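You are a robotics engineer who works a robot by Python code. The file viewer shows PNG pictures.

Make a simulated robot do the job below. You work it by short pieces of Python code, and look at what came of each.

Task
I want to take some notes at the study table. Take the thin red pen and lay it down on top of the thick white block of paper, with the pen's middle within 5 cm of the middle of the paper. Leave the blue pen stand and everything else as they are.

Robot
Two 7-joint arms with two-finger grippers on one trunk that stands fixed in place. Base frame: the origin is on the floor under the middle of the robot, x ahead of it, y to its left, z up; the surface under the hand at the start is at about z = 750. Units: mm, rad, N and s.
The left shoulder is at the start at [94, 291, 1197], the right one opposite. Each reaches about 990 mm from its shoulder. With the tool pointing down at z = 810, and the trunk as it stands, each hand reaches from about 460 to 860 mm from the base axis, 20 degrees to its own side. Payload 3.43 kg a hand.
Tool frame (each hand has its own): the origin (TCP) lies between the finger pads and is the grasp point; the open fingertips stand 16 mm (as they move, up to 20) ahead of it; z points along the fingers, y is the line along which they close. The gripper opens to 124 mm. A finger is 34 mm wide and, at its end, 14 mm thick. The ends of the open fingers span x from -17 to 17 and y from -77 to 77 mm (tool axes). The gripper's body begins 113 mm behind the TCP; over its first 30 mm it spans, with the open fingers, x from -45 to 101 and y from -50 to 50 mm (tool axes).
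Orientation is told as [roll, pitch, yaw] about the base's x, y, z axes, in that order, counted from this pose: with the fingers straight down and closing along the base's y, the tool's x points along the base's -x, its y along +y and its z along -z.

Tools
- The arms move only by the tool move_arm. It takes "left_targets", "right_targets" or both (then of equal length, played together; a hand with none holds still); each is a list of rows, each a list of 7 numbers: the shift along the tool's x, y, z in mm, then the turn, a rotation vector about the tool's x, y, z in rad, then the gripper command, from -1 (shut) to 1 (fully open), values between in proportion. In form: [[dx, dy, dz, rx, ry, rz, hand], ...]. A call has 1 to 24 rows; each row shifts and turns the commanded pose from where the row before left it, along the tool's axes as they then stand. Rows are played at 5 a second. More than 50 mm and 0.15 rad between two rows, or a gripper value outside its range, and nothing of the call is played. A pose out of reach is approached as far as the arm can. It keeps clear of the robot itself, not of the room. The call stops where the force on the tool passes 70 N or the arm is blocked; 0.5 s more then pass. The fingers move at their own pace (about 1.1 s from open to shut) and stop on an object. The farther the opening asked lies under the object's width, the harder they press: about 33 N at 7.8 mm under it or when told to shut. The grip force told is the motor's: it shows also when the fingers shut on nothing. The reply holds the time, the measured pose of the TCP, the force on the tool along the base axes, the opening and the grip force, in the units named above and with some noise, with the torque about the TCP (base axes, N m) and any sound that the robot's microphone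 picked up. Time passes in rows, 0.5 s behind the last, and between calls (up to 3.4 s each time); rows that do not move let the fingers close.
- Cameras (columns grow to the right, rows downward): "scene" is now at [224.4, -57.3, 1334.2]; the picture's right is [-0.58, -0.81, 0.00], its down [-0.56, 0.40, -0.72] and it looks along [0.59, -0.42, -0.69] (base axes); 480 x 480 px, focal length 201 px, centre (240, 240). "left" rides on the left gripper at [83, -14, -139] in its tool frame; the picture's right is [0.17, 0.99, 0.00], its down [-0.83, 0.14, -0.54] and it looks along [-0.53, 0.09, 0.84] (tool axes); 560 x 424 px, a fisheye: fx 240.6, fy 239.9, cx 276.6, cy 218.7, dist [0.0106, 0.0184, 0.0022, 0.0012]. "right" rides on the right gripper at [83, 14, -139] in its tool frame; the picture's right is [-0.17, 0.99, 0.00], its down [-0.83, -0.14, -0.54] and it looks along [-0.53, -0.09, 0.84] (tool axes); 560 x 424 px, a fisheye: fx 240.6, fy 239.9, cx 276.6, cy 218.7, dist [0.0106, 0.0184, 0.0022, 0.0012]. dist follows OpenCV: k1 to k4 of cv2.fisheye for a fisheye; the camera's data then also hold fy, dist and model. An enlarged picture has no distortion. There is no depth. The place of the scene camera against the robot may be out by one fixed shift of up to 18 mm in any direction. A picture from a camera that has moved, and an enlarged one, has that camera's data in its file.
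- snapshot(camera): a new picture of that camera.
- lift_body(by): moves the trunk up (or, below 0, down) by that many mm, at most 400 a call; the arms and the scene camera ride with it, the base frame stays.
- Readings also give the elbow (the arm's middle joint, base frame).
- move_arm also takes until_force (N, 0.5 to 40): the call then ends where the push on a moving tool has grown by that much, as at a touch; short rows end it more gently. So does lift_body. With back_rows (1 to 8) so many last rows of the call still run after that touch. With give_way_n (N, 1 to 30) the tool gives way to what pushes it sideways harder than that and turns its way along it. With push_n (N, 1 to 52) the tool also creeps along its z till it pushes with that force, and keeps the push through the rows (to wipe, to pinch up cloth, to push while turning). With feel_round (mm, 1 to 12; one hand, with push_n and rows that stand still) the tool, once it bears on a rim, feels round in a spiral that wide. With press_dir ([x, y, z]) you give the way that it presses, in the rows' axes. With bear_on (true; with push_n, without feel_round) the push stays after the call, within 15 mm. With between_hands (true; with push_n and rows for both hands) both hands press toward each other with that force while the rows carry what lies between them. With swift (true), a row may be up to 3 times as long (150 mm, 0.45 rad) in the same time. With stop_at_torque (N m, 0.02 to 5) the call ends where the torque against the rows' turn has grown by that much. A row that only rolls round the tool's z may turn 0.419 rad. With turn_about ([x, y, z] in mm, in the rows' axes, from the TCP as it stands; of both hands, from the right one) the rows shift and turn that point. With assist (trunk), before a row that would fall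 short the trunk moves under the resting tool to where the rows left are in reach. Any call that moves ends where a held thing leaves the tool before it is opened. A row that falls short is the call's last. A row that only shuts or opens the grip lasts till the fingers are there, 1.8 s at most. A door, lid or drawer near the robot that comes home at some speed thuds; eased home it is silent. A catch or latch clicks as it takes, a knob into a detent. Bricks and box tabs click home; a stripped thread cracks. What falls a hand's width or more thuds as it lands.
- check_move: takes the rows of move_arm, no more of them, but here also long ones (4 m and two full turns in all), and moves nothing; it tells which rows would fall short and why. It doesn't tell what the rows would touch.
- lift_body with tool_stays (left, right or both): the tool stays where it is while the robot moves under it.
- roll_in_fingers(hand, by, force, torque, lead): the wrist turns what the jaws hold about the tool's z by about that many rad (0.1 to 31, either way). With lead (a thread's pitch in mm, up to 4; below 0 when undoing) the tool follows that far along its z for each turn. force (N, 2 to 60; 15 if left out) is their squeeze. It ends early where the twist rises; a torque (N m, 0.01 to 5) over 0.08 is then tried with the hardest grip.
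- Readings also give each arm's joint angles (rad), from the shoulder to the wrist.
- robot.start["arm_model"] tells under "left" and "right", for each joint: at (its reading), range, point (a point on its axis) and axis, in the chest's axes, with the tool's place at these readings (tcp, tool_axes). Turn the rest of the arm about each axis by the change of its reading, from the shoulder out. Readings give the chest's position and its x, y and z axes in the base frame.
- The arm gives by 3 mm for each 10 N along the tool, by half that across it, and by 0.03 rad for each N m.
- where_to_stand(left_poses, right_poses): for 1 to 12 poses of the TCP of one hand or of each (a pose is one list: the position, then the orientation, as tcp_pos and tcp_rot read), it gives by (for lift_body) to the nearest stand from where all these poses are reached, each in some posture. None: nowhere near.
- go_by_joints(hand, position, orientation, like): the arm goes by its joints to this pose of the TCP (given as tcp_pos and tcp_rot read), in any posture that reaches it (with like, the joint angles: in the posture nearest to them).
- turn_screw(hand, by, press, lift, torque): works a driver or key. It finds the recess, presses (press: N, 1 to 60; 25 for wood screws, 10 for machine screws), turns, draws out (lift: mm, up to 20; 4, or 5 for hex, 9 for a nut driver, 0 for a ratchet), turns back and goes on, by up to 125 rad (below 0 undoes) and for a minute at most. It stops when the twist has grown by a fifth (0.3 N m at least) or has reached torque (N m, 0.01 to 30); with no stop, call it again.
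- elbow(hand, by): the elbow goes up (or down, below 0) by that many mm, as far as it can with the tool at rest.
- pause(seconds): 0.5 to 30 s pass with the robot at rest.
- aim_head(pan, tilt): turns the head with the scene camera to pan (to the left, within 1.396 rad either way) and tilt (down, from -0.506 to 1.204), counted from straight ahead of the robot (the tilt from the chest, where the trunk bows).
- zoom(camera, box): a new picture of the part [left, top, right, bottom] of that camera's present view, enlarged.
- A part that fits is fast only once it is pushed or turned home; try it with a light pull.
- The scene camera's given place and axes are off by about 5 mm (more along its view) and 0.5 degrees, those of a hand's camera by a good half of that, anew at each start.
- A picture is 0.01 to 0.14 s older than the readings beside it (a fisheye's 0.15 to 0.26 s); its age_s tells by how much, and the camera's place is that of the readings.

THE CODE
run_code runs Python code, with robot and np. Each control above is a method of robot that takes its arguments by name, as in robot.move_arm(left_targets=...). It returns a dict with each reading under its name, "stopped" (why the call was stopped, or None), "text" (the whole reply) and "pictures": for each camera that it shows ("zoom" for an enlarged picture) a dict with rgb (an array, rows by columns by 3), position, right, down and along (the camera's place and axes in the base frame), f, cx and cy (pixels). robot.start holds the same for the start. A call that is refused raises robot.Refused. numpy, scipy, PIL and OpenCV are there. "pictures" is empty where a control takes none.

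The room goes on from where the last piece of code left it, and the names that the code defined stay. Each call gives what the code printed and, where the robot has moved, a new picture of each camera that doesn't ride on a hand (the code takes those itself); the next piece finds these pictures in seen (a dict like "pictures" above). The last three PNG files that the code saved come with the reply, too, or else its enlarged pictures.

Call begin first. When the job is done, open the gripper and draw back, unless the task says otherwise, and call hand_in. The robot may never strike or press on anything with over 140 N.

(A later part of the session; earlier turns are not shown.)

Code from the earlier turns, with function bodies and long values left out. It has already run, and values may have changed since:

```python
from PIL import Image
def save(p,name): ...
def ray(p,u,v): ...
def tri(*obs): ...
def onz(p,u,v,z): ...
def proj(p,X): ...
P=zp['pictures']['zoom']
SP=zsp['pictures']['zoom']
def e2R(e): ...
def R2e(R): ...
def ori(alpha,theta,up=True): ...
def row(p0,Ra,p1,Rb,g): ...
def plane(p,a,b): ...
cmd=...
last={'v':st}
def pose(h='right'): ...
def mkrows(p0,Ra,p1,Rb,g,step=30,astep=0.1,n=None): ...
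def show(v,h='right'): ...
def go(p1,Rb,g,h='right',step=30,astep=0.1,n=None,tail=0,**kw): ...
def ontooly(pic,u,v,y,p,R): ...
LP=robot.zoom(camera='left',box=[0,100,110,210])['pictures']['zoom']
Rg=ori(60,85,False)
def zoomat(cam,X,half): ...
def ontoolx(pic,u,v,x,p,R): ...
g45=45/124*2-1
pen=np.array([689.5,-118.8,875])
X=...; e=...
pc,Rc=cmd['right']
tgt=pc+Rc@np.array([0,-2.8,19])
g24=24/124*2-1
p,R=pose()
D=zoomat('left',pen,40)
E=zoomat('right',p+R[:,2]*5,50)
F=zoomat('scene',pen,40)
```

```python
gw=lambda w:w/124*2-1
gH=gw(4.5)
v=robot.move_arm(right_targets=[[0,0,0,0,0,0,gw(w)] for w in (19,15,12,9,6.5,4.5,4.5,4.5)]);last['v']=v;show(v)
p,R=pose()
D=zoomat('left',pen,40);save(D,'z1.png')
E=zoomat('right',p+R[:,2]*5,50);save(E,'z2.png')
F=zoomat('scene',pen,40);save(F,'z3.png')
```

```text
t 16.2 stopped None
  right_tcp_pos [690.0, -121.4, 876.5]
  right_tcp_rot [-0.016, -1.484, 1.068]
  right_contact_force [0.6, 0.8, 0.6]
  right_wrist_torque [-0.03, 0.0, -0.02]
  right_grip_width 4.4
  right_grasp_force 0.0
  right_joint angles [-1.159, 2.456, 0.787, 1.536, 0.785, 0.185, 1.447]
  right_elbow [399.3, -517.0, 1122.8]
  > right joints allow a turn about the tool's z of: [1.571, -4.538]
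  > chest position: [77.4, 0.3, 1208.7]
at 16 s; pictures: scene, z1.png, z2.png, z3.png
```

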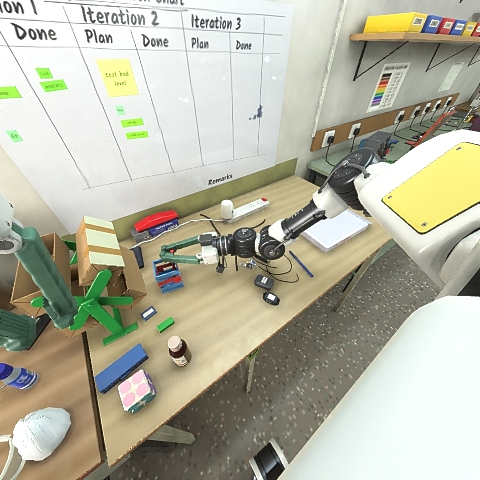

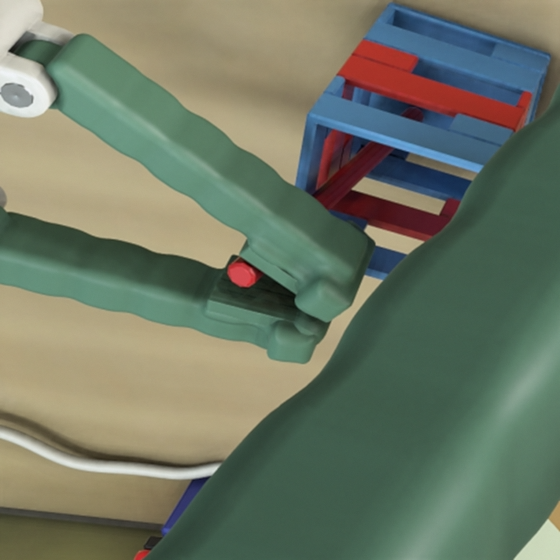

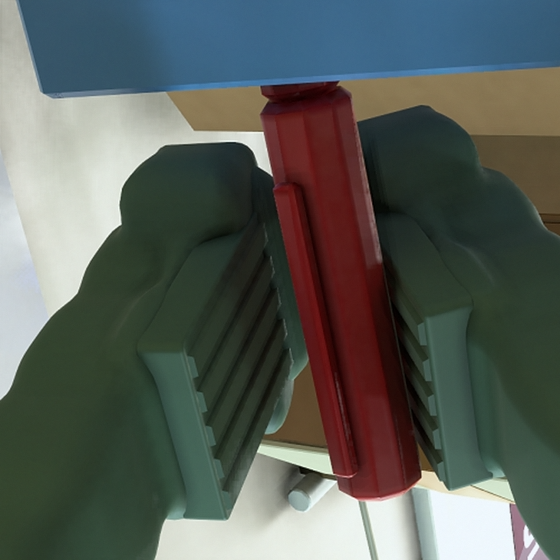

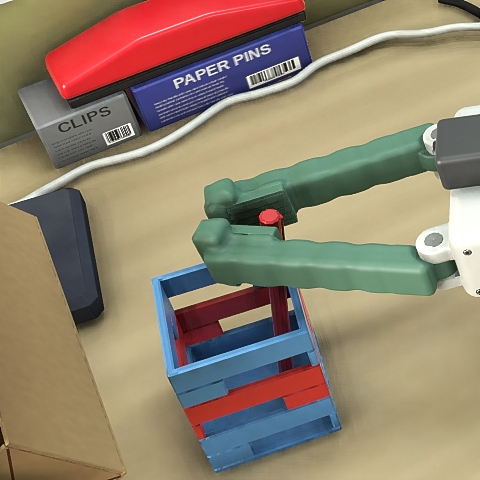

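```python
X,e=tri((D,243,273),(F,271,216),(E,381,484));print('pen top',X,R.T@(X-p),e);top=X
nD=plane(D,(243,273),(385,145));nE=plane(E,(381,484),(306,100));nF=plane(F,(271,216),(284,365))
dv=np.linalg.svd(np.array([nD,nE,nF]))[2][-1];dv*=-np.sign(dv[2]);print('dir',dv,R.T@dv,np.linalg.svd(np.array([nD,nE,nF]))[1])
print('foot',top+dv*137,'at rim',top+dv*(843.5-top[2])/dv[2])
G=zoomat('right',[685,-122,820],100);save(G,'z1.png')
H=zoomat('left',[685,-122,850],22);save(H,'z2.png')
```

```text
pen top [ 675.328 -132.055  895.946] [-17.951   7.432 -18.152] [1.3, 1.6, 2.8]
dir [ 0.117  0.132 -0.984] [ 0.966 -0.035  0.257] [1.396 1.025 0.001]
foot [ 691.342 -113.951  761.095] at rim [ 681.557 -125.014  843.5  ]
at 16 s; pictures: z1.png, z2.png
```

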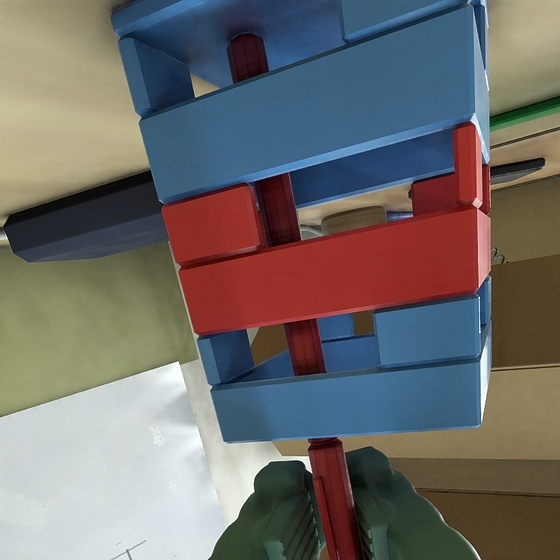

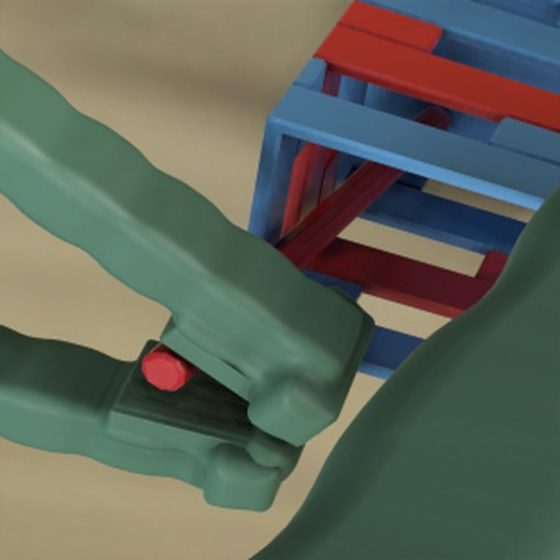

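```python
v=robot.move_arm(right_targets=[[0,0,0,0,0,0,gw(w)] for w in (8,11,14,17,20,20)]);last['v']=v
pc,Rc=cmd['right']
tgt=pc+Rc@np.array([1.5,2.5,-9])
v=go(tgt,Rg,gw(20),step=2.5,tail=2)
p,R=pose()
D=zoomat('left',[685,-122,860],25);save(D,'z1.png')
E=zoomat('right',p+R[:,2]*0,50);save(E,'z2.png')
F=zoomat('scene',pen,40);save(F,'z3.png')
```

```text
t 19.1 stopped None
  right_tcp_pos [683.4, -126.7, 873.9]
  right_tcp_rot [-0.02, -1.483, 1.07]
  right_contact_force [-0.4, -0.5, -1.0]
  right_wrist_torque [-0.02, 0.01, 0.02]
  right_grip_width 20.1
  right_grasp_force 0.0
  right_joint angles [-1.157, 2.438, 0.778, 1.557, 0.792, 0.188, 1.433]
  right_elbow [390.6, -525.0, 1123.1]
  > right joints allow a turn about the tool's z of: [1.571, -4.538]
  > chest position: [77.4, 0.3, 1208.7]
  err [-1.313  0.991 -0.477] [-0.001 -0.001  0.003]
at 19 s; pictures: scene, z1.png, z2.png, z3.png
```

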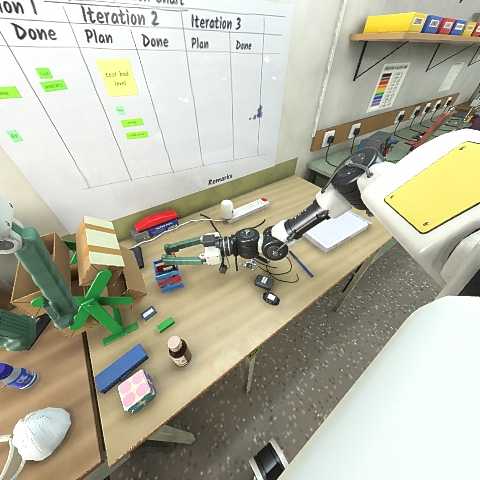

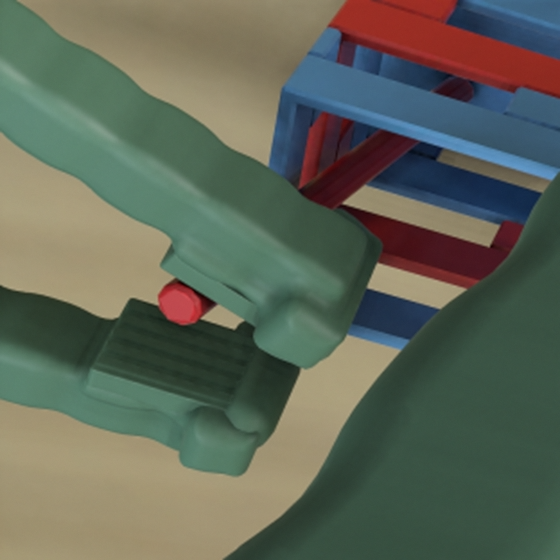

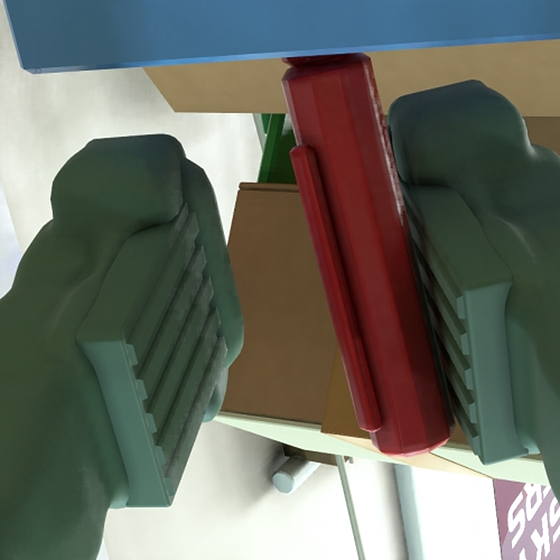

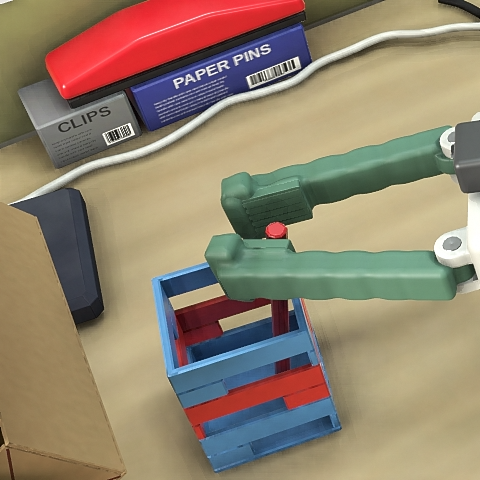

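```python
X,e=tri((D,180,302),(F,276,230),(E,412,440));print('pen top',X,R.T@(X-p),e);top=X
nD=plane(D,(180,302),(458,90));nE=plane(E,(412,440),(327,70));nF=plane(F,(276,230),(283,365))
dv=np.linalg.svd(np.array([nD,nE,nF]))[2][-1];dv*=-np.sign(dv[2]);print('dir',dv,R.T@dv)
for n,o in [('pad rear bottom',((D,133,298),(E,122,342),(F,313,207))),('pad rear top',((D,93,365),(E,168,500),(F,301,177))),('pad front bottom',((D,245,333),(E,187,208))),('pad front top',((D,222,407),(E,226,345),(F,245,198)))]:
    X,e=tri(*o);print(n,R.T@(X-p),e)
```

```text
pen top [ 667.007 -131.665  893.777] [-18.728  11.716 -14.159] [1.9, 1.3, 2.6]
dir [ 0.172  0.138 -0.975] [ 0.954 -0.079  0.29 ]
pad rear bottom [  4.392 -19.599 -21.283] [1.9, 4.2, 4.7]
pad rear top [-18.736 -19.418 -21.711] [1.8, 4.4, 4.5]
pad front bottom [  7.786 -12.646   3.587] [3.4, 3.4]
pad front top [-16.898 -13.623   6.595] [2.6, 5.2, 2.9]
at 19 s; pictures: none, as the robot has not moved
```

```python
pc,Rc=cmd['right']
v=go(pc+Rc@np.array([0,0,-2.5]),Rg,gw(20),step=2.5)
gH=gw(1.5)
v=robot.move_arm(right_targets=[[0,0,0,0,0,0,gw(w)] for w in (17,14,11,8,5,1.5,1.5,1.5)]);last['v']=v;show(v)
p,R=pose()
D=zoomat('left',[685,-122,860],25);save(D,'z1.png')
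E=zoomat('right',p+R[:,2]*0,50);save(E,'z2.png')
F=zoomat('scene',pen,40);save(F,'z3.png')
```

```text
t 20.0 stopped None
  right_tcp_pos [683.1, -130.4, 874.3]
  right_tcp_rot [-0.014, -1.484, 1.067]
  right_contact_force [0.0, 0.0, -0.3]
  right_wrist_torque [0.0, 0.01, -0.01]
  right_grip_width 20.1
  right_grasp_force 0.1
  right_joint angles [-1.155, 2.431, 0.775, 1.559, 0.794, 0.194, 1.433]
  right_elbow [392.0, -524.7, 1124.2]
  > right joints allow a turn about the tool's z of: [1.571, -4.538]
  > chest position: [77.4, 0.3, 1208.7]
  err [-0.368 -0.553 -0.295] [-0.    -0.001  0.006]
t 21.9 stopped None
  right_tcp_pos [683.0, -130.4, 874.4]
  right_tcp_rot [-0.019, -1.484, 1.069]
  right_contact_force [-0.9, -0.9, 0.2]
  right_wrist_torque [0.0, 0.0, 0.0]
  right_grip_width 0.1
  right_grasp_force 27.7
  right_joint angles [-1.155, 2.431, 0.775, 1.559, 0.794, 0.194, 1.433]
  right_elbow [392.0, -524.7, 1124.2]
  > right joints allow a turn about the tool's z of: [1.571, -4.538]
  > chest position: [77.4, 0.3, 1208.7]
at 22 s; pictures: scene, z1.png, z2.png, z3.png
```

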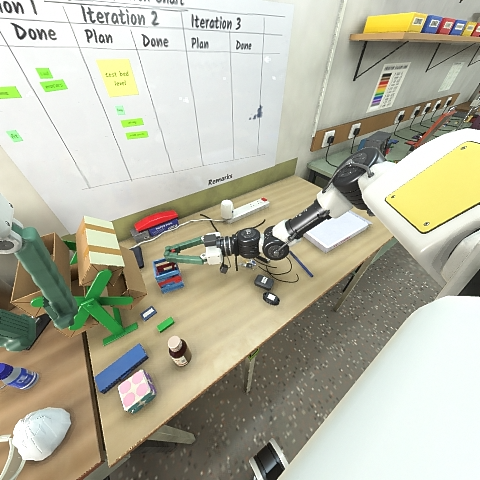

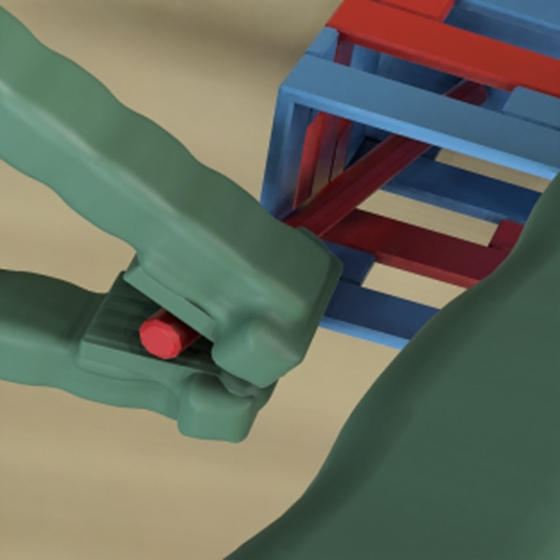

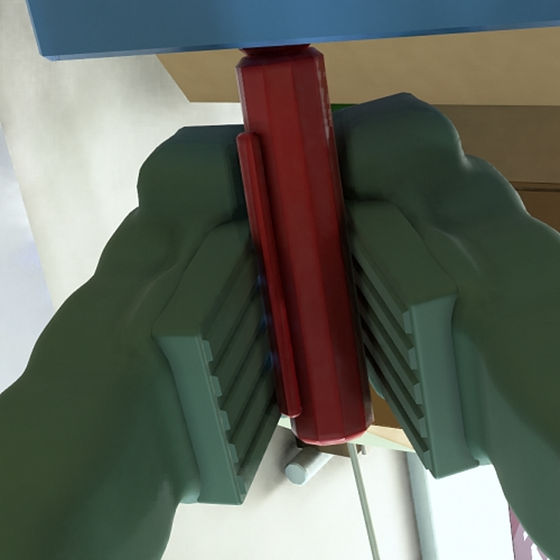

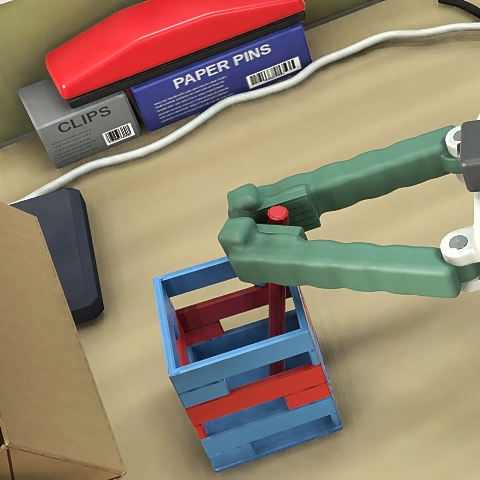

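```python
X,e=tri((D,161,338),(F,278,213),(E,335,432));print('pen top',X,R.T@(X-p),e);top=X
nD=plane(D,(161,338),(470,95));nE=plane(E,(335,432),(281,62));nF=plane(F,(278,213),(277,372))
dv=np.linalg.svd(np.array([nD,nE,nF]))[2][-1];dv*=-np.sign(dv[2]);print('dir',dv,R.T@dv,'foot',top+137*dv)
G0=zoomat('right',[685,-122,820],100);save(G0,'z1.png')
pc,Rc=cmd['right']
v=go(pc+np.array([0,1.0,12]),Rg,gH,step=3,until_force=4)
p,R=pose()
G=zoomat('right',[685,-122,820],100);save(G,'z2.png')
F=zoomat('scene',pen,40);save(F,'z3.png')
```

```text
pen top [ 677.378 -136.687  894.198] [-19.011   1.717  -9.936] [1.9, 1.1, 2.6]
dir [ 0.101  0.201 -0.974] [0.951 0.014 0.308] foot [ 691.27  -109.158  760.713]
t 23.2 stopped None
  right_tcp_pos [682.4, -128.0, 886.6]
  right_tcp_rot [-0.018, -1.483, 1.074]
  right_contact_force [-0.1, 0.4, 0.3]
  right_wrist_torque [0.01, -0.03, -0.03]
  right_grip_width 0.1
  right_grasp_force 27.1
  right_joint angles [-1.127, 2.423, 0.773, 1.588, 0.777, 0.182, 1.433]
  right_elbow [390.4, -528.2, 1131.3]
  > right joints allow a turn about the tool's z of: [1.571, -4.538]
  > chest position: [77.3, 0.3, 1208.7]
  err [-1.068  0.847  0.005] [-0.001 -0.001  0.009]
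at 23 s; pictures: scene, z1.png, z2.png, z3.png
```

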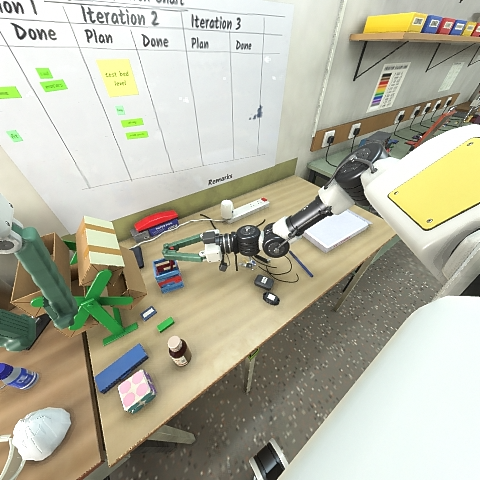

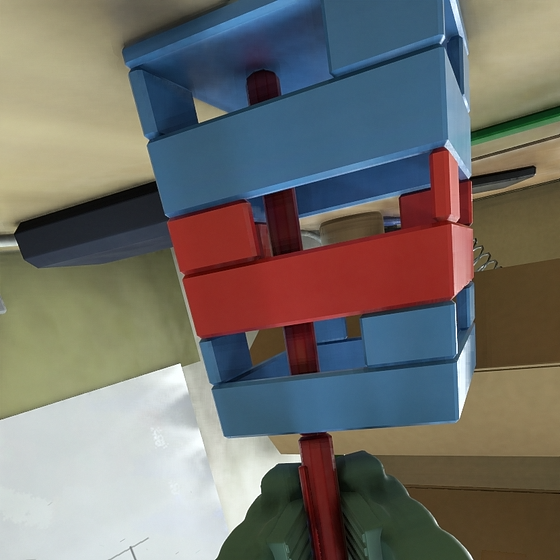

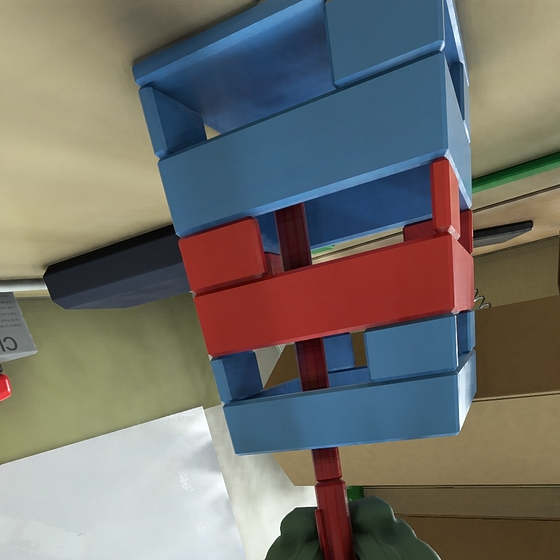

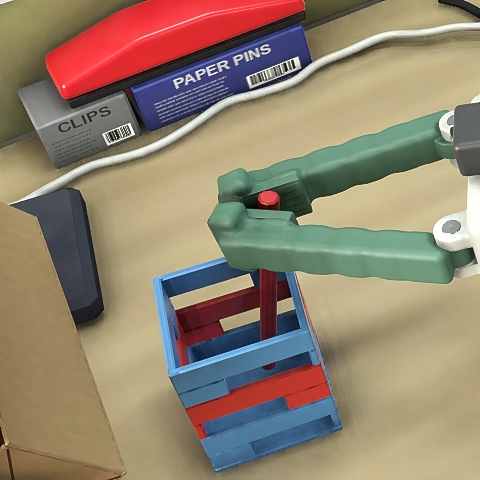

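```python
D=zoomat('left',[685,-122,860],25);save(D,'z1.png')
E=zoomat('right',p+R[:,2]*0,50);save(E,'z2.png')
F=zoomat('scene',p,20);save(F,'z3.png')
```

```text
at 23 s; pictures: z1.png, z2.png, z3.png
```

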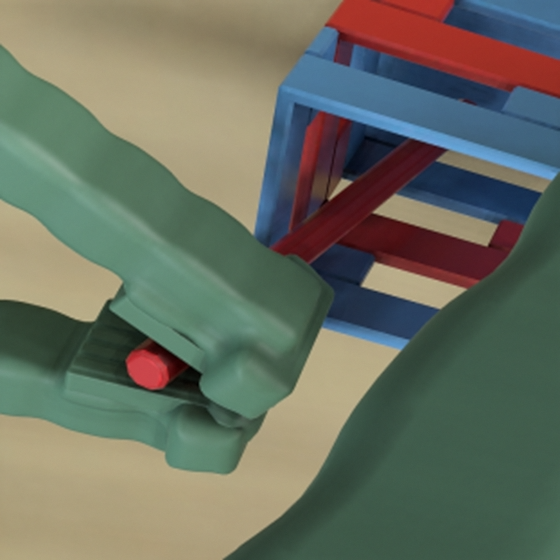

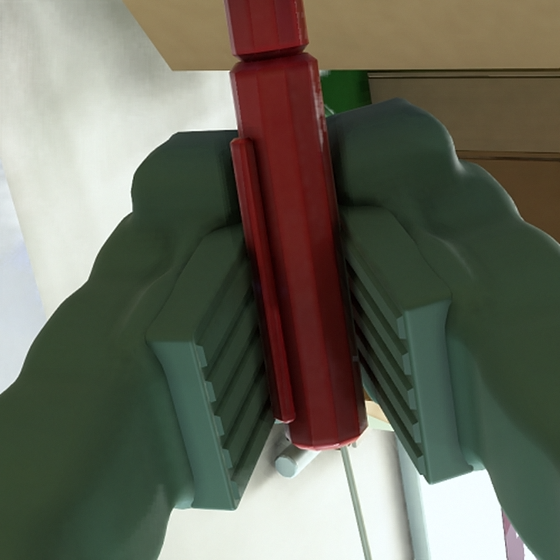

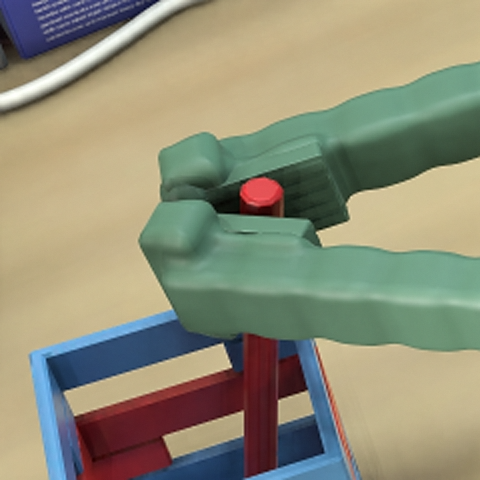

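```python
pc,Rc=cmd['right']
gH=-1.0
v=go(pc+np.array([0,3,115]),Rg,gH,step=8,until_force=4)
p,R=pose()
G=zoomat('right',p+R[:,0]*55,110);save(G,'z1.png')
F=zoomat('scene',p+[0,0,-90],65);save(F,'z2.png')
D=zoomat('left',p+[0,0,-60],50);save(D,'z3.png')
```

```text
t 28.3 stopped None
  right_tcp_pos [682.0, -123.8, 1002.8]
  right_tcp_rot [-0.014, -1.484, 1.068]
  right_contact_force [0.6, 0.2, -0.8]
  right_wrist_torque [0.01, 0.0, 0.04]
  right_grip_width 0.1
  right_grasp_force 27.9
  right_joint angles [-0.855, 2.32, 0.77, 1.813, 0.609, 0.115, 1.492]
  right_elbow [371.1, -559.0, 1210.5]
  > right joints allow a turn about the tool's z of: [1.571, -4.538]
  > chest position: [77.3, 0.3, 1208.7]
  err [-1.468  2.047  1.205] [-0.    -0.001  0.007]
at 28 s; pictures: scene, z1.png, z2.png, z3.png
```

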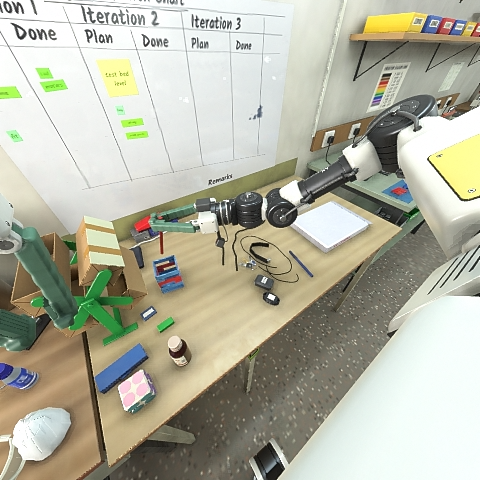

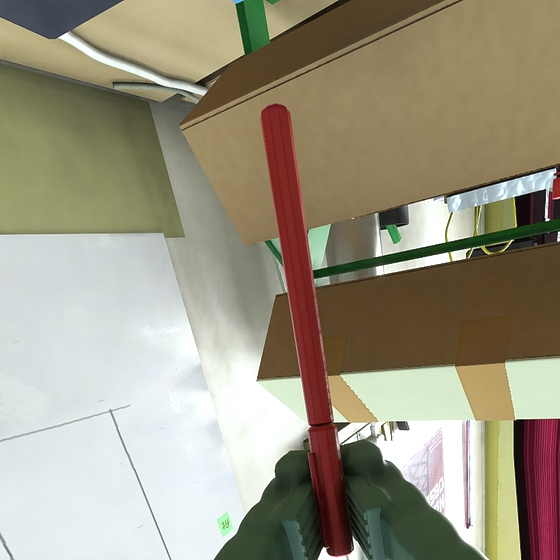

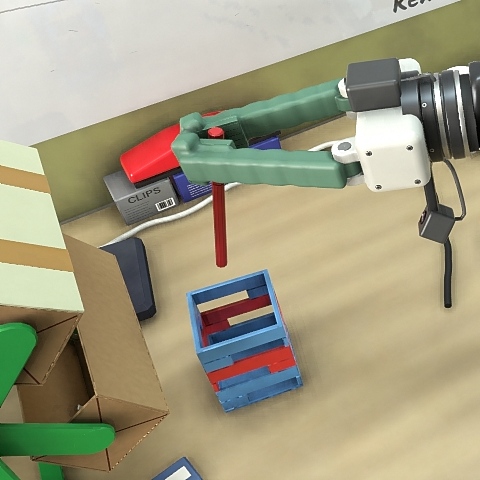

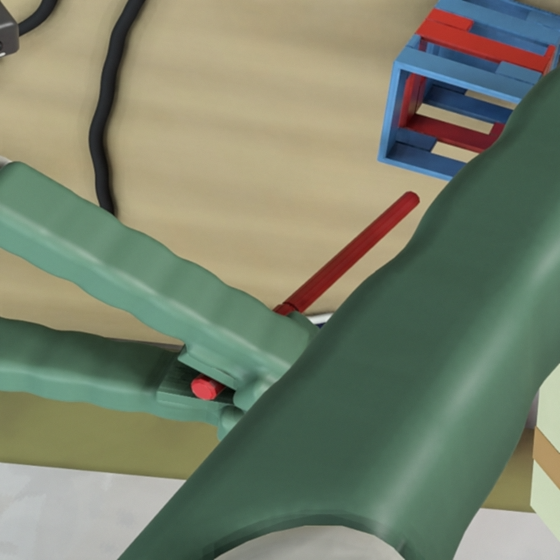

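```python
Xt,e=tri((D,204,388),(F,216,133),(G,340,548));print('top',R.T@(Xt-p),e)
Xf,e=tri((D,413,197),(F,222,265),(G,275,106));print('foot',Xf,R.T@(Xf-p),e,np.linalg.norm(Xf-Xt))
penT=R.T@(Xt-p);penF=R.T@(Xf-p)
LP2=zoomat('left',[550,-700,780],35);save(LP2,'z1.png')
SP2=zoomat('scene',[550,-770,780],50);save(SP2,'z2.png')
Image.fromarray(P['rgb'][150:430,400:560]).resize((480,840),Image.LANCZOS).save('z3.png')
```

```text
top [-16.419   1.019 -11.559] [2.0, 0.5, 2.1]
foot [ 690.247 -105.837  887.317] [113.339   1.844  29.628] [1.9, 1.9, 3.5] 136.1408220828009
at 28 s; pictures: z1.png, z2.png, z3.png
```

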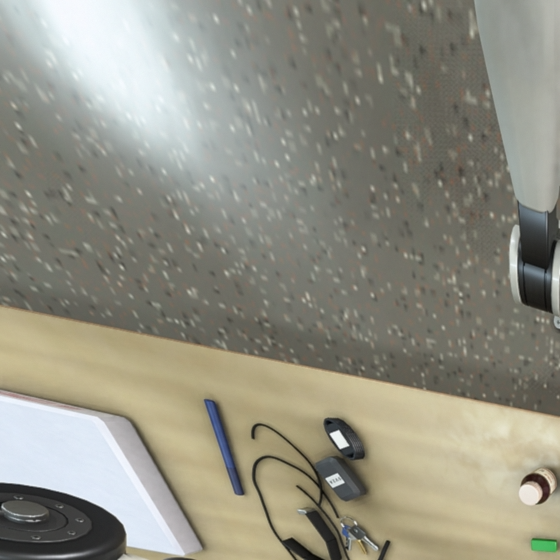

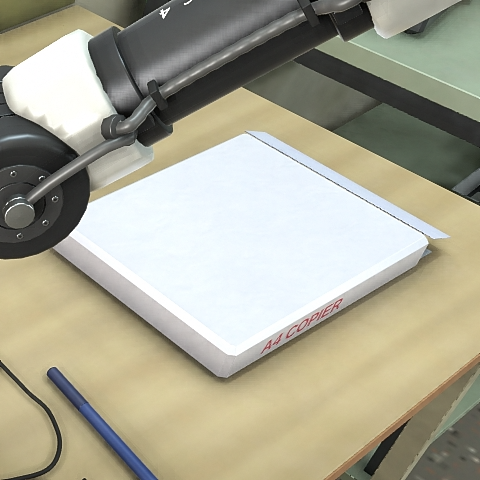

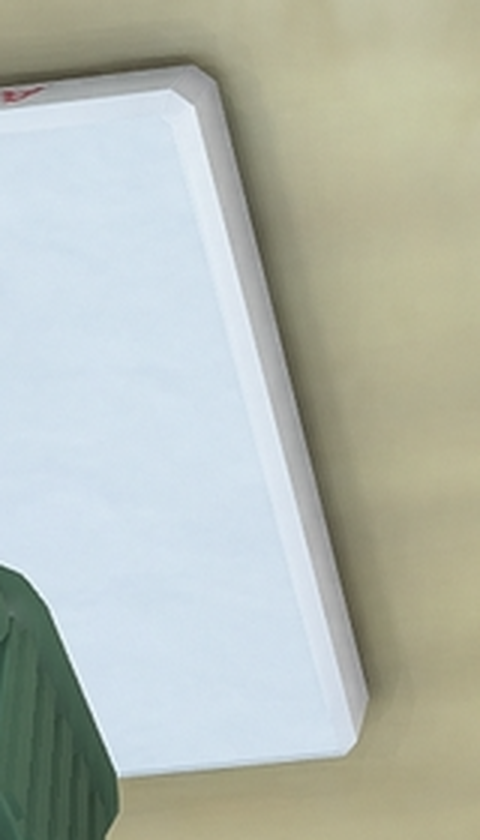

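```python
print('near corner top',tri((P,461,183),(LP,181,407)),tri((P,461,183),(LP2,106,418)))
print('near corner bottom',tri((P,468,174),(LP,198,406)),tri((P,468,174),(LP2,127,419)))
print('blue pen end',tri((robot.start['pictures']['scene'],313,277),(LP,277,391)))
for z in (780,790):
    cs=np.array([onz(P,*uv,z) for uv in [(464,180),(517,402),(249,427),(139,217)]]);print(z,cs,cs.mean(0))
    cs=np.array([onz(SP,*uv,z) for uv in [(228,325),(47,191),(242,103),(426,211)]]);print(z,cs,cs.mean(0))
# thickness from the head view: top and bottom of the near vertical edge
b=onz(SP,222,350,752);o,d=ray(SP,226,326);t=((b[:2]-o[:2])@d[:2])/(d[:2]@d[:2]);print(b,o+t*d)
pc,Rc=cmd['right']
for al in (-15,0,15,30):
    Ra=ori(al,85,False);Rb=ori(al,-12,False);d=np.array([np.cos(np.radians(al)),np.sin(np.radians(al)),0])
    ctr=np.array([548,-778,0.])
    foot=ctr-d*68+[0,0,830]
    pa=foot-Ra@penF;pm=foot-ori(al,40,False)@penF;pb=foot-Rb@penF
    rows=[row(pc,Rc,pa+[0,0,50],Ra,-1),row(pa+[0,0,50],Ra,pa,Ra,-1),row(pa,Ra,pm,ori(al,40,False),-1),row(pm,ori(al,40,False),pb,Rb,-1),row(pb,Rb,pb-[0,0,45],Rb,-1)]
    print(al,pa,pb,robot.check_move(right_targets=rows)['text'])
```

```text
near corner top (array([ 455.198, -639.855,  781.293]), [0.7, 0.7]) (array([ 456.422, -640.296,  779.985]), [0.2, 0.2])
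near corner bottom (array([ 453.878, -638.684,  759.892]), [0.6, 0.6]) (array([ 455.757, -638.438,  760.951]), [1.5, 1.5])
blue pen end (array([ 410.111, -497.607,  770.32 ]), [0.1, 0.1])
780 [[ 454.426 -637.275  780.   ]
 [ 663.668 -652.06   780.   ]
 [ 648.092 -921.231  780.   ]
 [ 438.539 -902.798  780.   ]] [ 551.181 -778.341  780.   ]
780 [[ 464.417 -644.523  780.   ]
 [ 671.95  -653.685  780.   ]
 [ 658.206 -927.265  780.   ]
 [ 449.821 -911.947  780.   ]] [ 561.099 -784.355  780.   ]
790 [[ 452.413 -634.259  790.   ]
 [ 657.265 -648.733  790.   ]
 [ 642.016 -912.256  790.   ]
 [ 436.86  -894.21   790.   ]] [ 547.139 -772.364  790.   ]
790 [[ 460.086 -633.927  790.   ]
 [ 663.874 -642.924  790.   ]
 [ 650.379 -911.567  790.   ]
 [ 445.753 -896.525  790.   ]] [ 555.023 -771.236  790.   ]
[ 461.506 -646.216  752.   ] [ 465.579 -644.543  777.863]
-15 [ 462.872 -757.099  945.49 ] [ 594.875 -792.47   835.416] right hand would fall short: row 4, 5 (row 4: the arm is stretched; short by 11.0 mm and 0.105 rad; the last pose is in reach with the trunk moved by -100.0 mm; with assist the robot looks for a place from which the rows are in reach)
0 [ 460.363 -779.844  945.49 ] [ 597.023 -779.844  835.416] right hand would fall short: row 4, 5 (row 4: the arm is stretched; short by 4.0 mm and 0.035 rad; the last pose is in reach with the trunk moved by -50.0 mm; with assist the robot looks for a place from which the rows are in reach)
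15 [ 463.826 -802.464  945.49 ] [ 595.83  -767.094  835.416] every row is in reach
30 [ 473.026 -823.416  945.49 ] [ 591.377 -755.086  835.416] every row is in reach
at 28 s; pictures: scene
```

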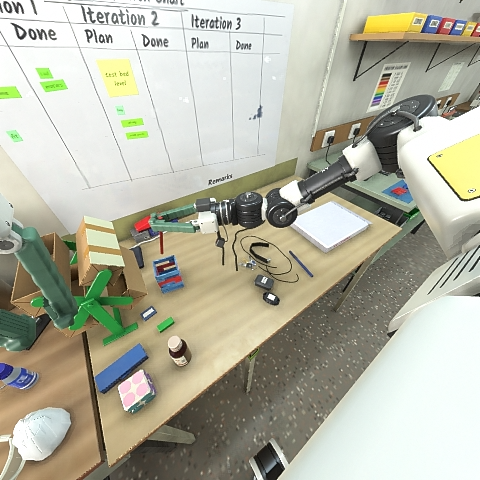

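```python
v=robot.aim_head(pan=-1.25,tilt=0.6);last['v']=v;show(v)
```

```text
t 29.7 stopped None
  right_tcp_pos [682.1, -123.9, 1002.8]
  right_tcp_rot [-0.014, -1.484, 1.068]
  right_contact_force [-0.6, 0.2, 0.6]
  right_wrist_torque [-0.01, 0.01, -0.06]
  right_grip_width 0.1
  right_grasp_force 27.5
  right_joint angles [-0.855, 2.32, 0.77, 1.815, 0.609, 0.115, 1.491]
  right_elbow [371.1, -559.0, 1210.5]
  > chest position: [77.4, 0.3, 1208.7]
at 30 s; pictures: scene
```

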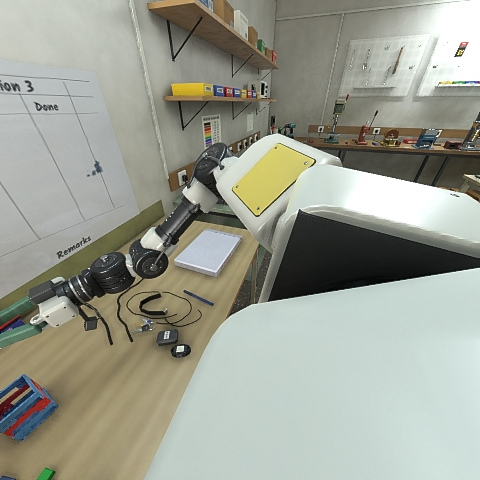

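```python
v=robot.aim_head(pan=-0.95,tilt=0.7)
al=35;d=np.array([np.cos(np.radians(al)),np.sin(np.radians(al)),0]);ctr=np.array([551,-778,0.])
Ra=ori(al,85,False)
foot=ctr-d*45+[0,0,875]
pa=foot-Ra@penF;print(pa)
pc,Rc=cmd['right']
mid=(pc+pa)/2;Rm=ori((60+al)/2,85,False)
print(robot.check_move(right_targets=[row(pc,Rc,mid,Rm,-1),row(mid,Rm,pa,Ra,-1)])['text'])
v=go(mid,Rm,-1,n=18)
G=zoomat('right',pose()[0]+pose()[1][:,0]*55,110);save(G,'z1.png')
if not v['stopped']:
    v=go(pa,Ra,-1,n=18)
    G=zoomat('right',pose()[0]+pose()[1][:,0]*55,110);save(G,'z2.png')
```

```text
[ 499.11  -816.585  990.49 ]
every row is in reach
t 34.9 stopped None
  right_tcp_pos [590.8, -471.4, 997.7]
  right_tcp_rot [0.02, -1.484, 0.809]
  right_contact_force [0.7, 1.0, -1.0]
  right_wrist_torque [0.03, -0.01, -0.04]
  right_grip_width 0.1
  right_grasp_force 27.2
  right_joint angles [-0.515, 1.545, 0.555, 1.747, 0.335, 0.682, 1.367]
  right_elbow [111.1, -674.1, 1174.9]
  > right joints allow a turn about the tool's z of: [1.571, -4.363]
  > chest position: [77.2, 0.2, 1208.7]
  err [-0.489 -0.184  1.657] [ 0.002  0.001 -0.   ]
t 39.2 stopped None
  right_tcp_pos [499.0, -815.9, 989.3]
  right_tcp_rot [-0.002, -1.481, 0.621]
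  right_contact_force [-0.1, -0.3, 0.7]
  right_wrist_torque [-0.01, 0.04, 0.0]
  right_grip_width 0.1
  right_grasp_force 27.0
  right_joint angles [0.482, 1.377, -0.145, 0.665, 0.016, 1.506, 1.286]
  right_elbow [116.8, -669.3, 1111.3]
  > right joints allow a turn about the tool's z of: [2.269, -5.061]
  > chest position: [78.1, 0.2, 1206.5]
  err [-0.11   0.685 -1.19 ] [-0.002  0.002  0.008]
at 39 s; pictures: scene, z1.png, z2.png
```

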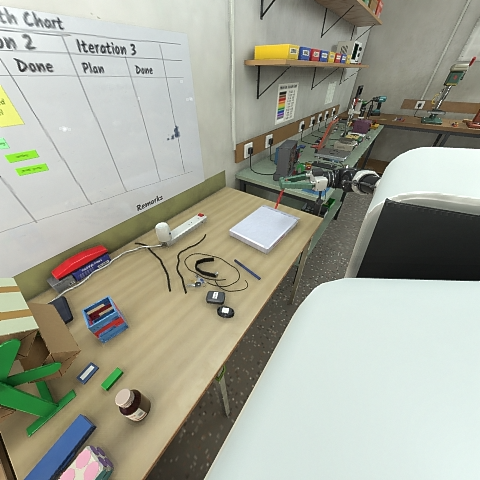

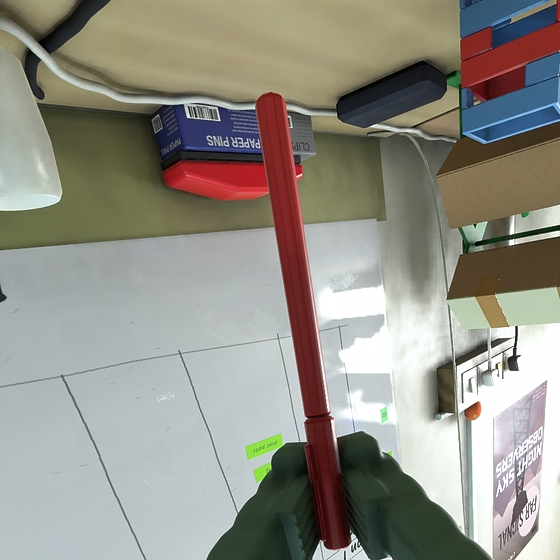

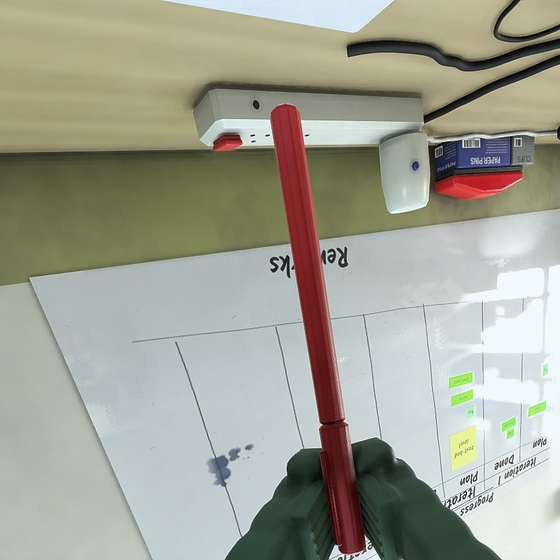

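```python
def penview(name):
    p,R=pose();s=robot.zoom(camera='right',box=[165,20,385,240])['pictures']['zoom'];save(s,name);return s
G1=penview('z1.png')
foot=ctr-d*55+[0,0,812]
R1=ori(al,75,False)
v=go(foot-R1@penF,R1,-1,step=8,astep=0.05)
R2=ori(al,40,False)
# turn about the foot
rows=[];pc,Rc=cmd['right']
for th in np.linspace(75,40,11)[1:]:
    Rn=ori(al,th,False);pn=foot-Rn@penF;rows+=mkrows(pc,Rc,pn,Rn,-1,n=1);pc,Rc=pn,Rn
print(robot.check_move(right_targets=rows)['text'])
v=robot.move_arm(right_targets=rows);last['v']=v;cmd['right']=(pc,Rc);show(v);print(pose()[0]-pc)
G2=penview('z2.png')
F=zoomat('scene',foot+[30,20,30],45);save(F,'z3.png')
```

```text
t 41.5 stopped None
  right_tcp_pos [508.1, -809.9, 928.6]
  right_tcp_rot [0.005, -1.306, 0.609]
  right_contact_force [0.6, 0.8, -1.0]
  right_wrist_torque [0.04, -0.04, 0.0]
  right_grip_width 0.1
  right_grasp_force 27.3
  right_joint angles [0.728, 1.398, -0.559, 0.654, 0.021, 1.422, 1.232]
  right_elbow [132.8, -667.6, 1117.7]
  > right joints allow a turn about the tool's z of: [2.443, -4.887]
  > chest position: [78.2, 0.2, 1206.5]
  err [ 0.509  0.747 -0.546] [-0.001  0.003  0.003]
every row is in reach
t 44.5 stopped None
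  right_tcp_pos [562.7, -771.9, 906.9]
  right_tcp_rot [0.0, -0.695, 0.617]
  right_contact_force [0.2, 0.2, 0.2]
  right_wrist_torque [-0.02, 0.0, 0.02]
  right_grip_width 0.1
  right_grasp_force 27.8
  right_joint angles [2.222, 1.347, -1.84, 0.768, -1.098, 0.782, 0.548]
  right_elbow [209.8, -660.7, 1196.9]
  > right joints allow a turn about the tool's z of: [2.793, -3.84]
  > chest position: [76.8, 0.3, 1211.1]
[ 0.175  0.282 -0.65 ]
at 44 s; pictures: scene, z1.png, z2.png, z3.png
```

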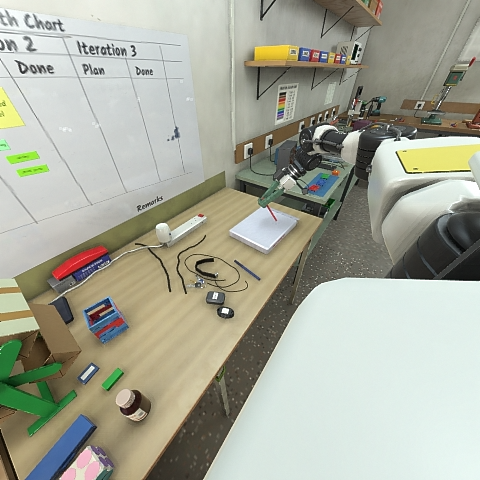

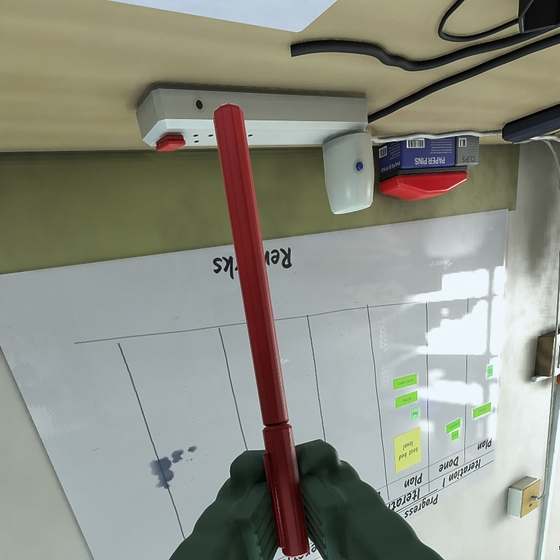

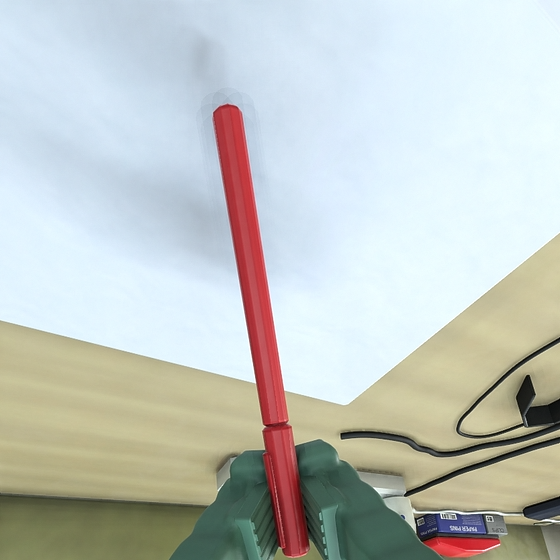

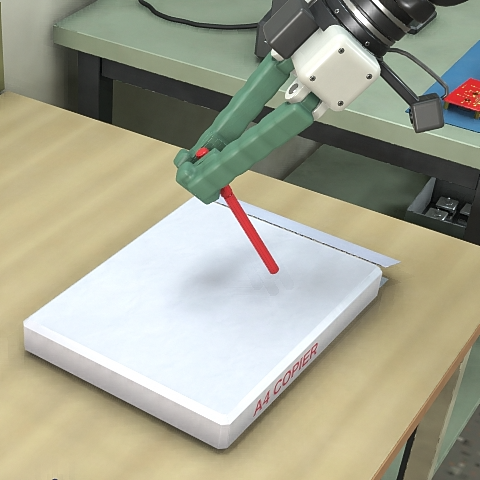

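```python
print('far corner',tri((G2,346,404),(P,518,399)),tri((G2,346,404),(F,24,322)))
foot0=foot.copy();foot=ctr-d*66+[0,0,815]
rows=[];pc,Rc=cmd['right']
N=15
for i,th in enumerate(np.linspace(40,-7,N+1)[1:]):
    f_=foot0+(foot-foot0)*(i+1)/N
    Rn=ori(al,th,False);pn=f_-Rn@penF;rows+=mkrows(pc,Rc,pn,Rn,-1,n=1);pc,Rc=pn,Rn
c=robot.check_move(right_targets=rows+[row(pc,Rc,pc-[0,0,35],Rc,-1)])['text'];print(c,pc)
if 'every row' in c:
    v=robot.move_arm(right_targets=rows);last['v']=v;cmd['right']=(pc,Rc);show(v);print(pose()[0]-pc)
    G3=penview('z1.png')
    r=robot.snapshot(camera='right')['pictures']['right'];save(r,'z2.png')
    F=zoomat('scene',ctr+[0,0,800],45);save(F,'z3.png')
```

```text
far corner (array([ 660.009, -649.94 ,  781.643]), [0.5, 0.5]) (array([ 663.893, -649.343,  782.994]), [3.0, 3.0])
right hand would fall short: row 15 (row 15: joint 3 at its end (1 is at the shoulder); short by 4.0 mm and 0.035 rad; another posture of the arm reaches the last pose; with assist the robot looks for a place from which the rows are in reach) [ 593.102 -750.772  830.595]
at 44 s; pictures: scene
```

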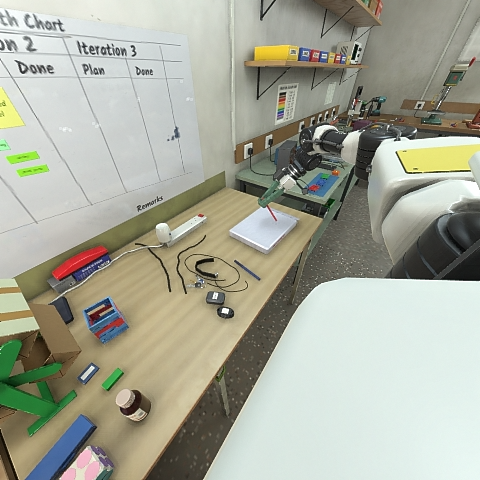

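```python
def plan(al2,thf,zf=815,N=15):
    d2=np.array([np.cos(np.radians(al2)),np.sin(np.radians(al2)),0]);f1=ctr-d2*66+[0,0,zf]
    rows=[];pc,Rc=cmd['right']
    for i in range(1,N+1):
        s=i/N;Rn=ori(al+(al2-al)*s,40+(thf-40)*s,False);pn=foot0+(f1-foot0)*s-Rn@penF
        rows+=mkrows(pc,Rc,pn,Rn,-1,n=1);pc,Rc=pn,Rn
    return rows,pc,Rc
for al2 in (20,35,50,65,80):
  for thf in (-7,-4):
    rows,pc,Rc=plan(al2,thf)
    print(al2,thf,pc,robot.check_move(right_targets=rows+[row(pc,Rc,pc-[0,0,35],Rc,-1),row(pc-[0,0,35],Rc,pc+[0,0,100],Rc,-1)])['text'])
```

```text
20 -7 [ 598.714 -762.596  830.595] right hand would fall short: row 14, 15, 16, 17 (row 14: joint 3 at its end (1 is at the shoulder); short by 6.0 mm and 0.07 rad; another posture of the arm reaches the last pose; with assist the robot looks for a place from which the rows are in reach)
20 -4 [ 597.798 -762.93   836.65 ] right hand would fall short: row 15, 16, 17 (row 15: joint 3 at its end (1 is at the shoulder); short by 7.0 mm and 0.07 rad; another posture of the arm reaches the last pose; with assist the robot looks for a place from which the rows are in reach)
35 -7 [ 593.102 -750.772  830.595] right hand would fall short: row 15, 16, 17 (row 15: joint 3 at its end (1 is at the shoulder); short by 4.0 mm and 0.035 rad; another posture of the arm reaches the last pose; with assist the robot looks for a place from which the rows are in reach)
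35 -4 [ 592.303 -751.331  836.65 ] right hand would fall short: row 17 (row 17: joint 3 at its end (1 is at the shoulder); short by 68.0 mm and 0.0 rad; another posture of the arm reaches the last pose; with assist the robot looks for a place from which the rows are in reach)
50 -7 [ 584.62  -740.803  830.595] every row is in reach
50 -4 [ 583.993 -741.55   836.65 ] every row is in reach
65 -7 [ 573.847 -733.369  830.595] every row is in reach
65 -4 [ 573.435 -734.253  836.65 ] every row is in reach
80 -7 [ 561.517 -728.976  830.595] every row is in reach
80 -4 [ 561.348 -729.937  836.65 ] every row is in reach
at 44 s; pictures: scene
```

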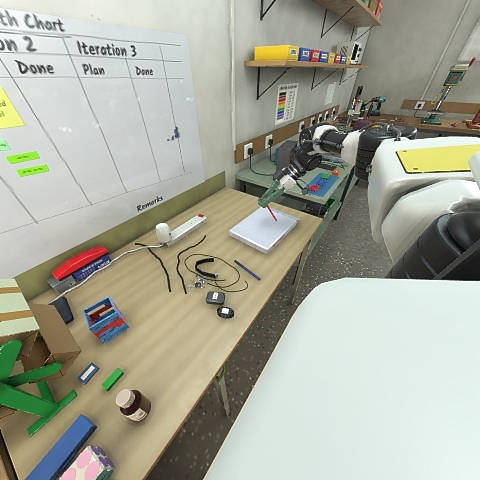

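```python
rows,pc,Rc=plan(65,-7,N=20)
c=robot.check_move(right_targets=rows)['text'];print(c)
if 'every row' in c:
    v=robot.move_arm(right_targets=rows);last['v']=v;cmd['right']=(pc,Rc);show(v);print(pose()[0]-pc)
    G3=penview('z1.png')
    r=robot.snapshot(camera='right')['pictures']['right'];save(r,'z2.png')
    F=zoomat('scene',ctr+[0,0,800],45);save(F,'z3.png')
```

```text
every row is in reach
t 49.0 stopped None
  right_tcp_pos [576.5, -733.4, 830.4]
  right_tcp_rot [0.001, 0.125, 1.133]
  right_contact_force [0.7, 0.4, -0.2]
  right_wrist_torque [-0.03, -0.01, -0.01]
  right_grip_width 0.1
  right_grasp_force 27.6
  right_joint angles [2.316, 0.937, -2.253, 0.831, -1.258, 0.319, 0.361]
  right_elbow [341.5, -583.6, 1226.0]
  > right joints allow a turn about the tool's z of: [2.793, -3.491]
  > chest position: [77.0, 0.3, 1211.1]
[ 2.653 -0.031 -0.195]
at 49 s; pictures: scene, z1.png, z2.png, z3.png
```

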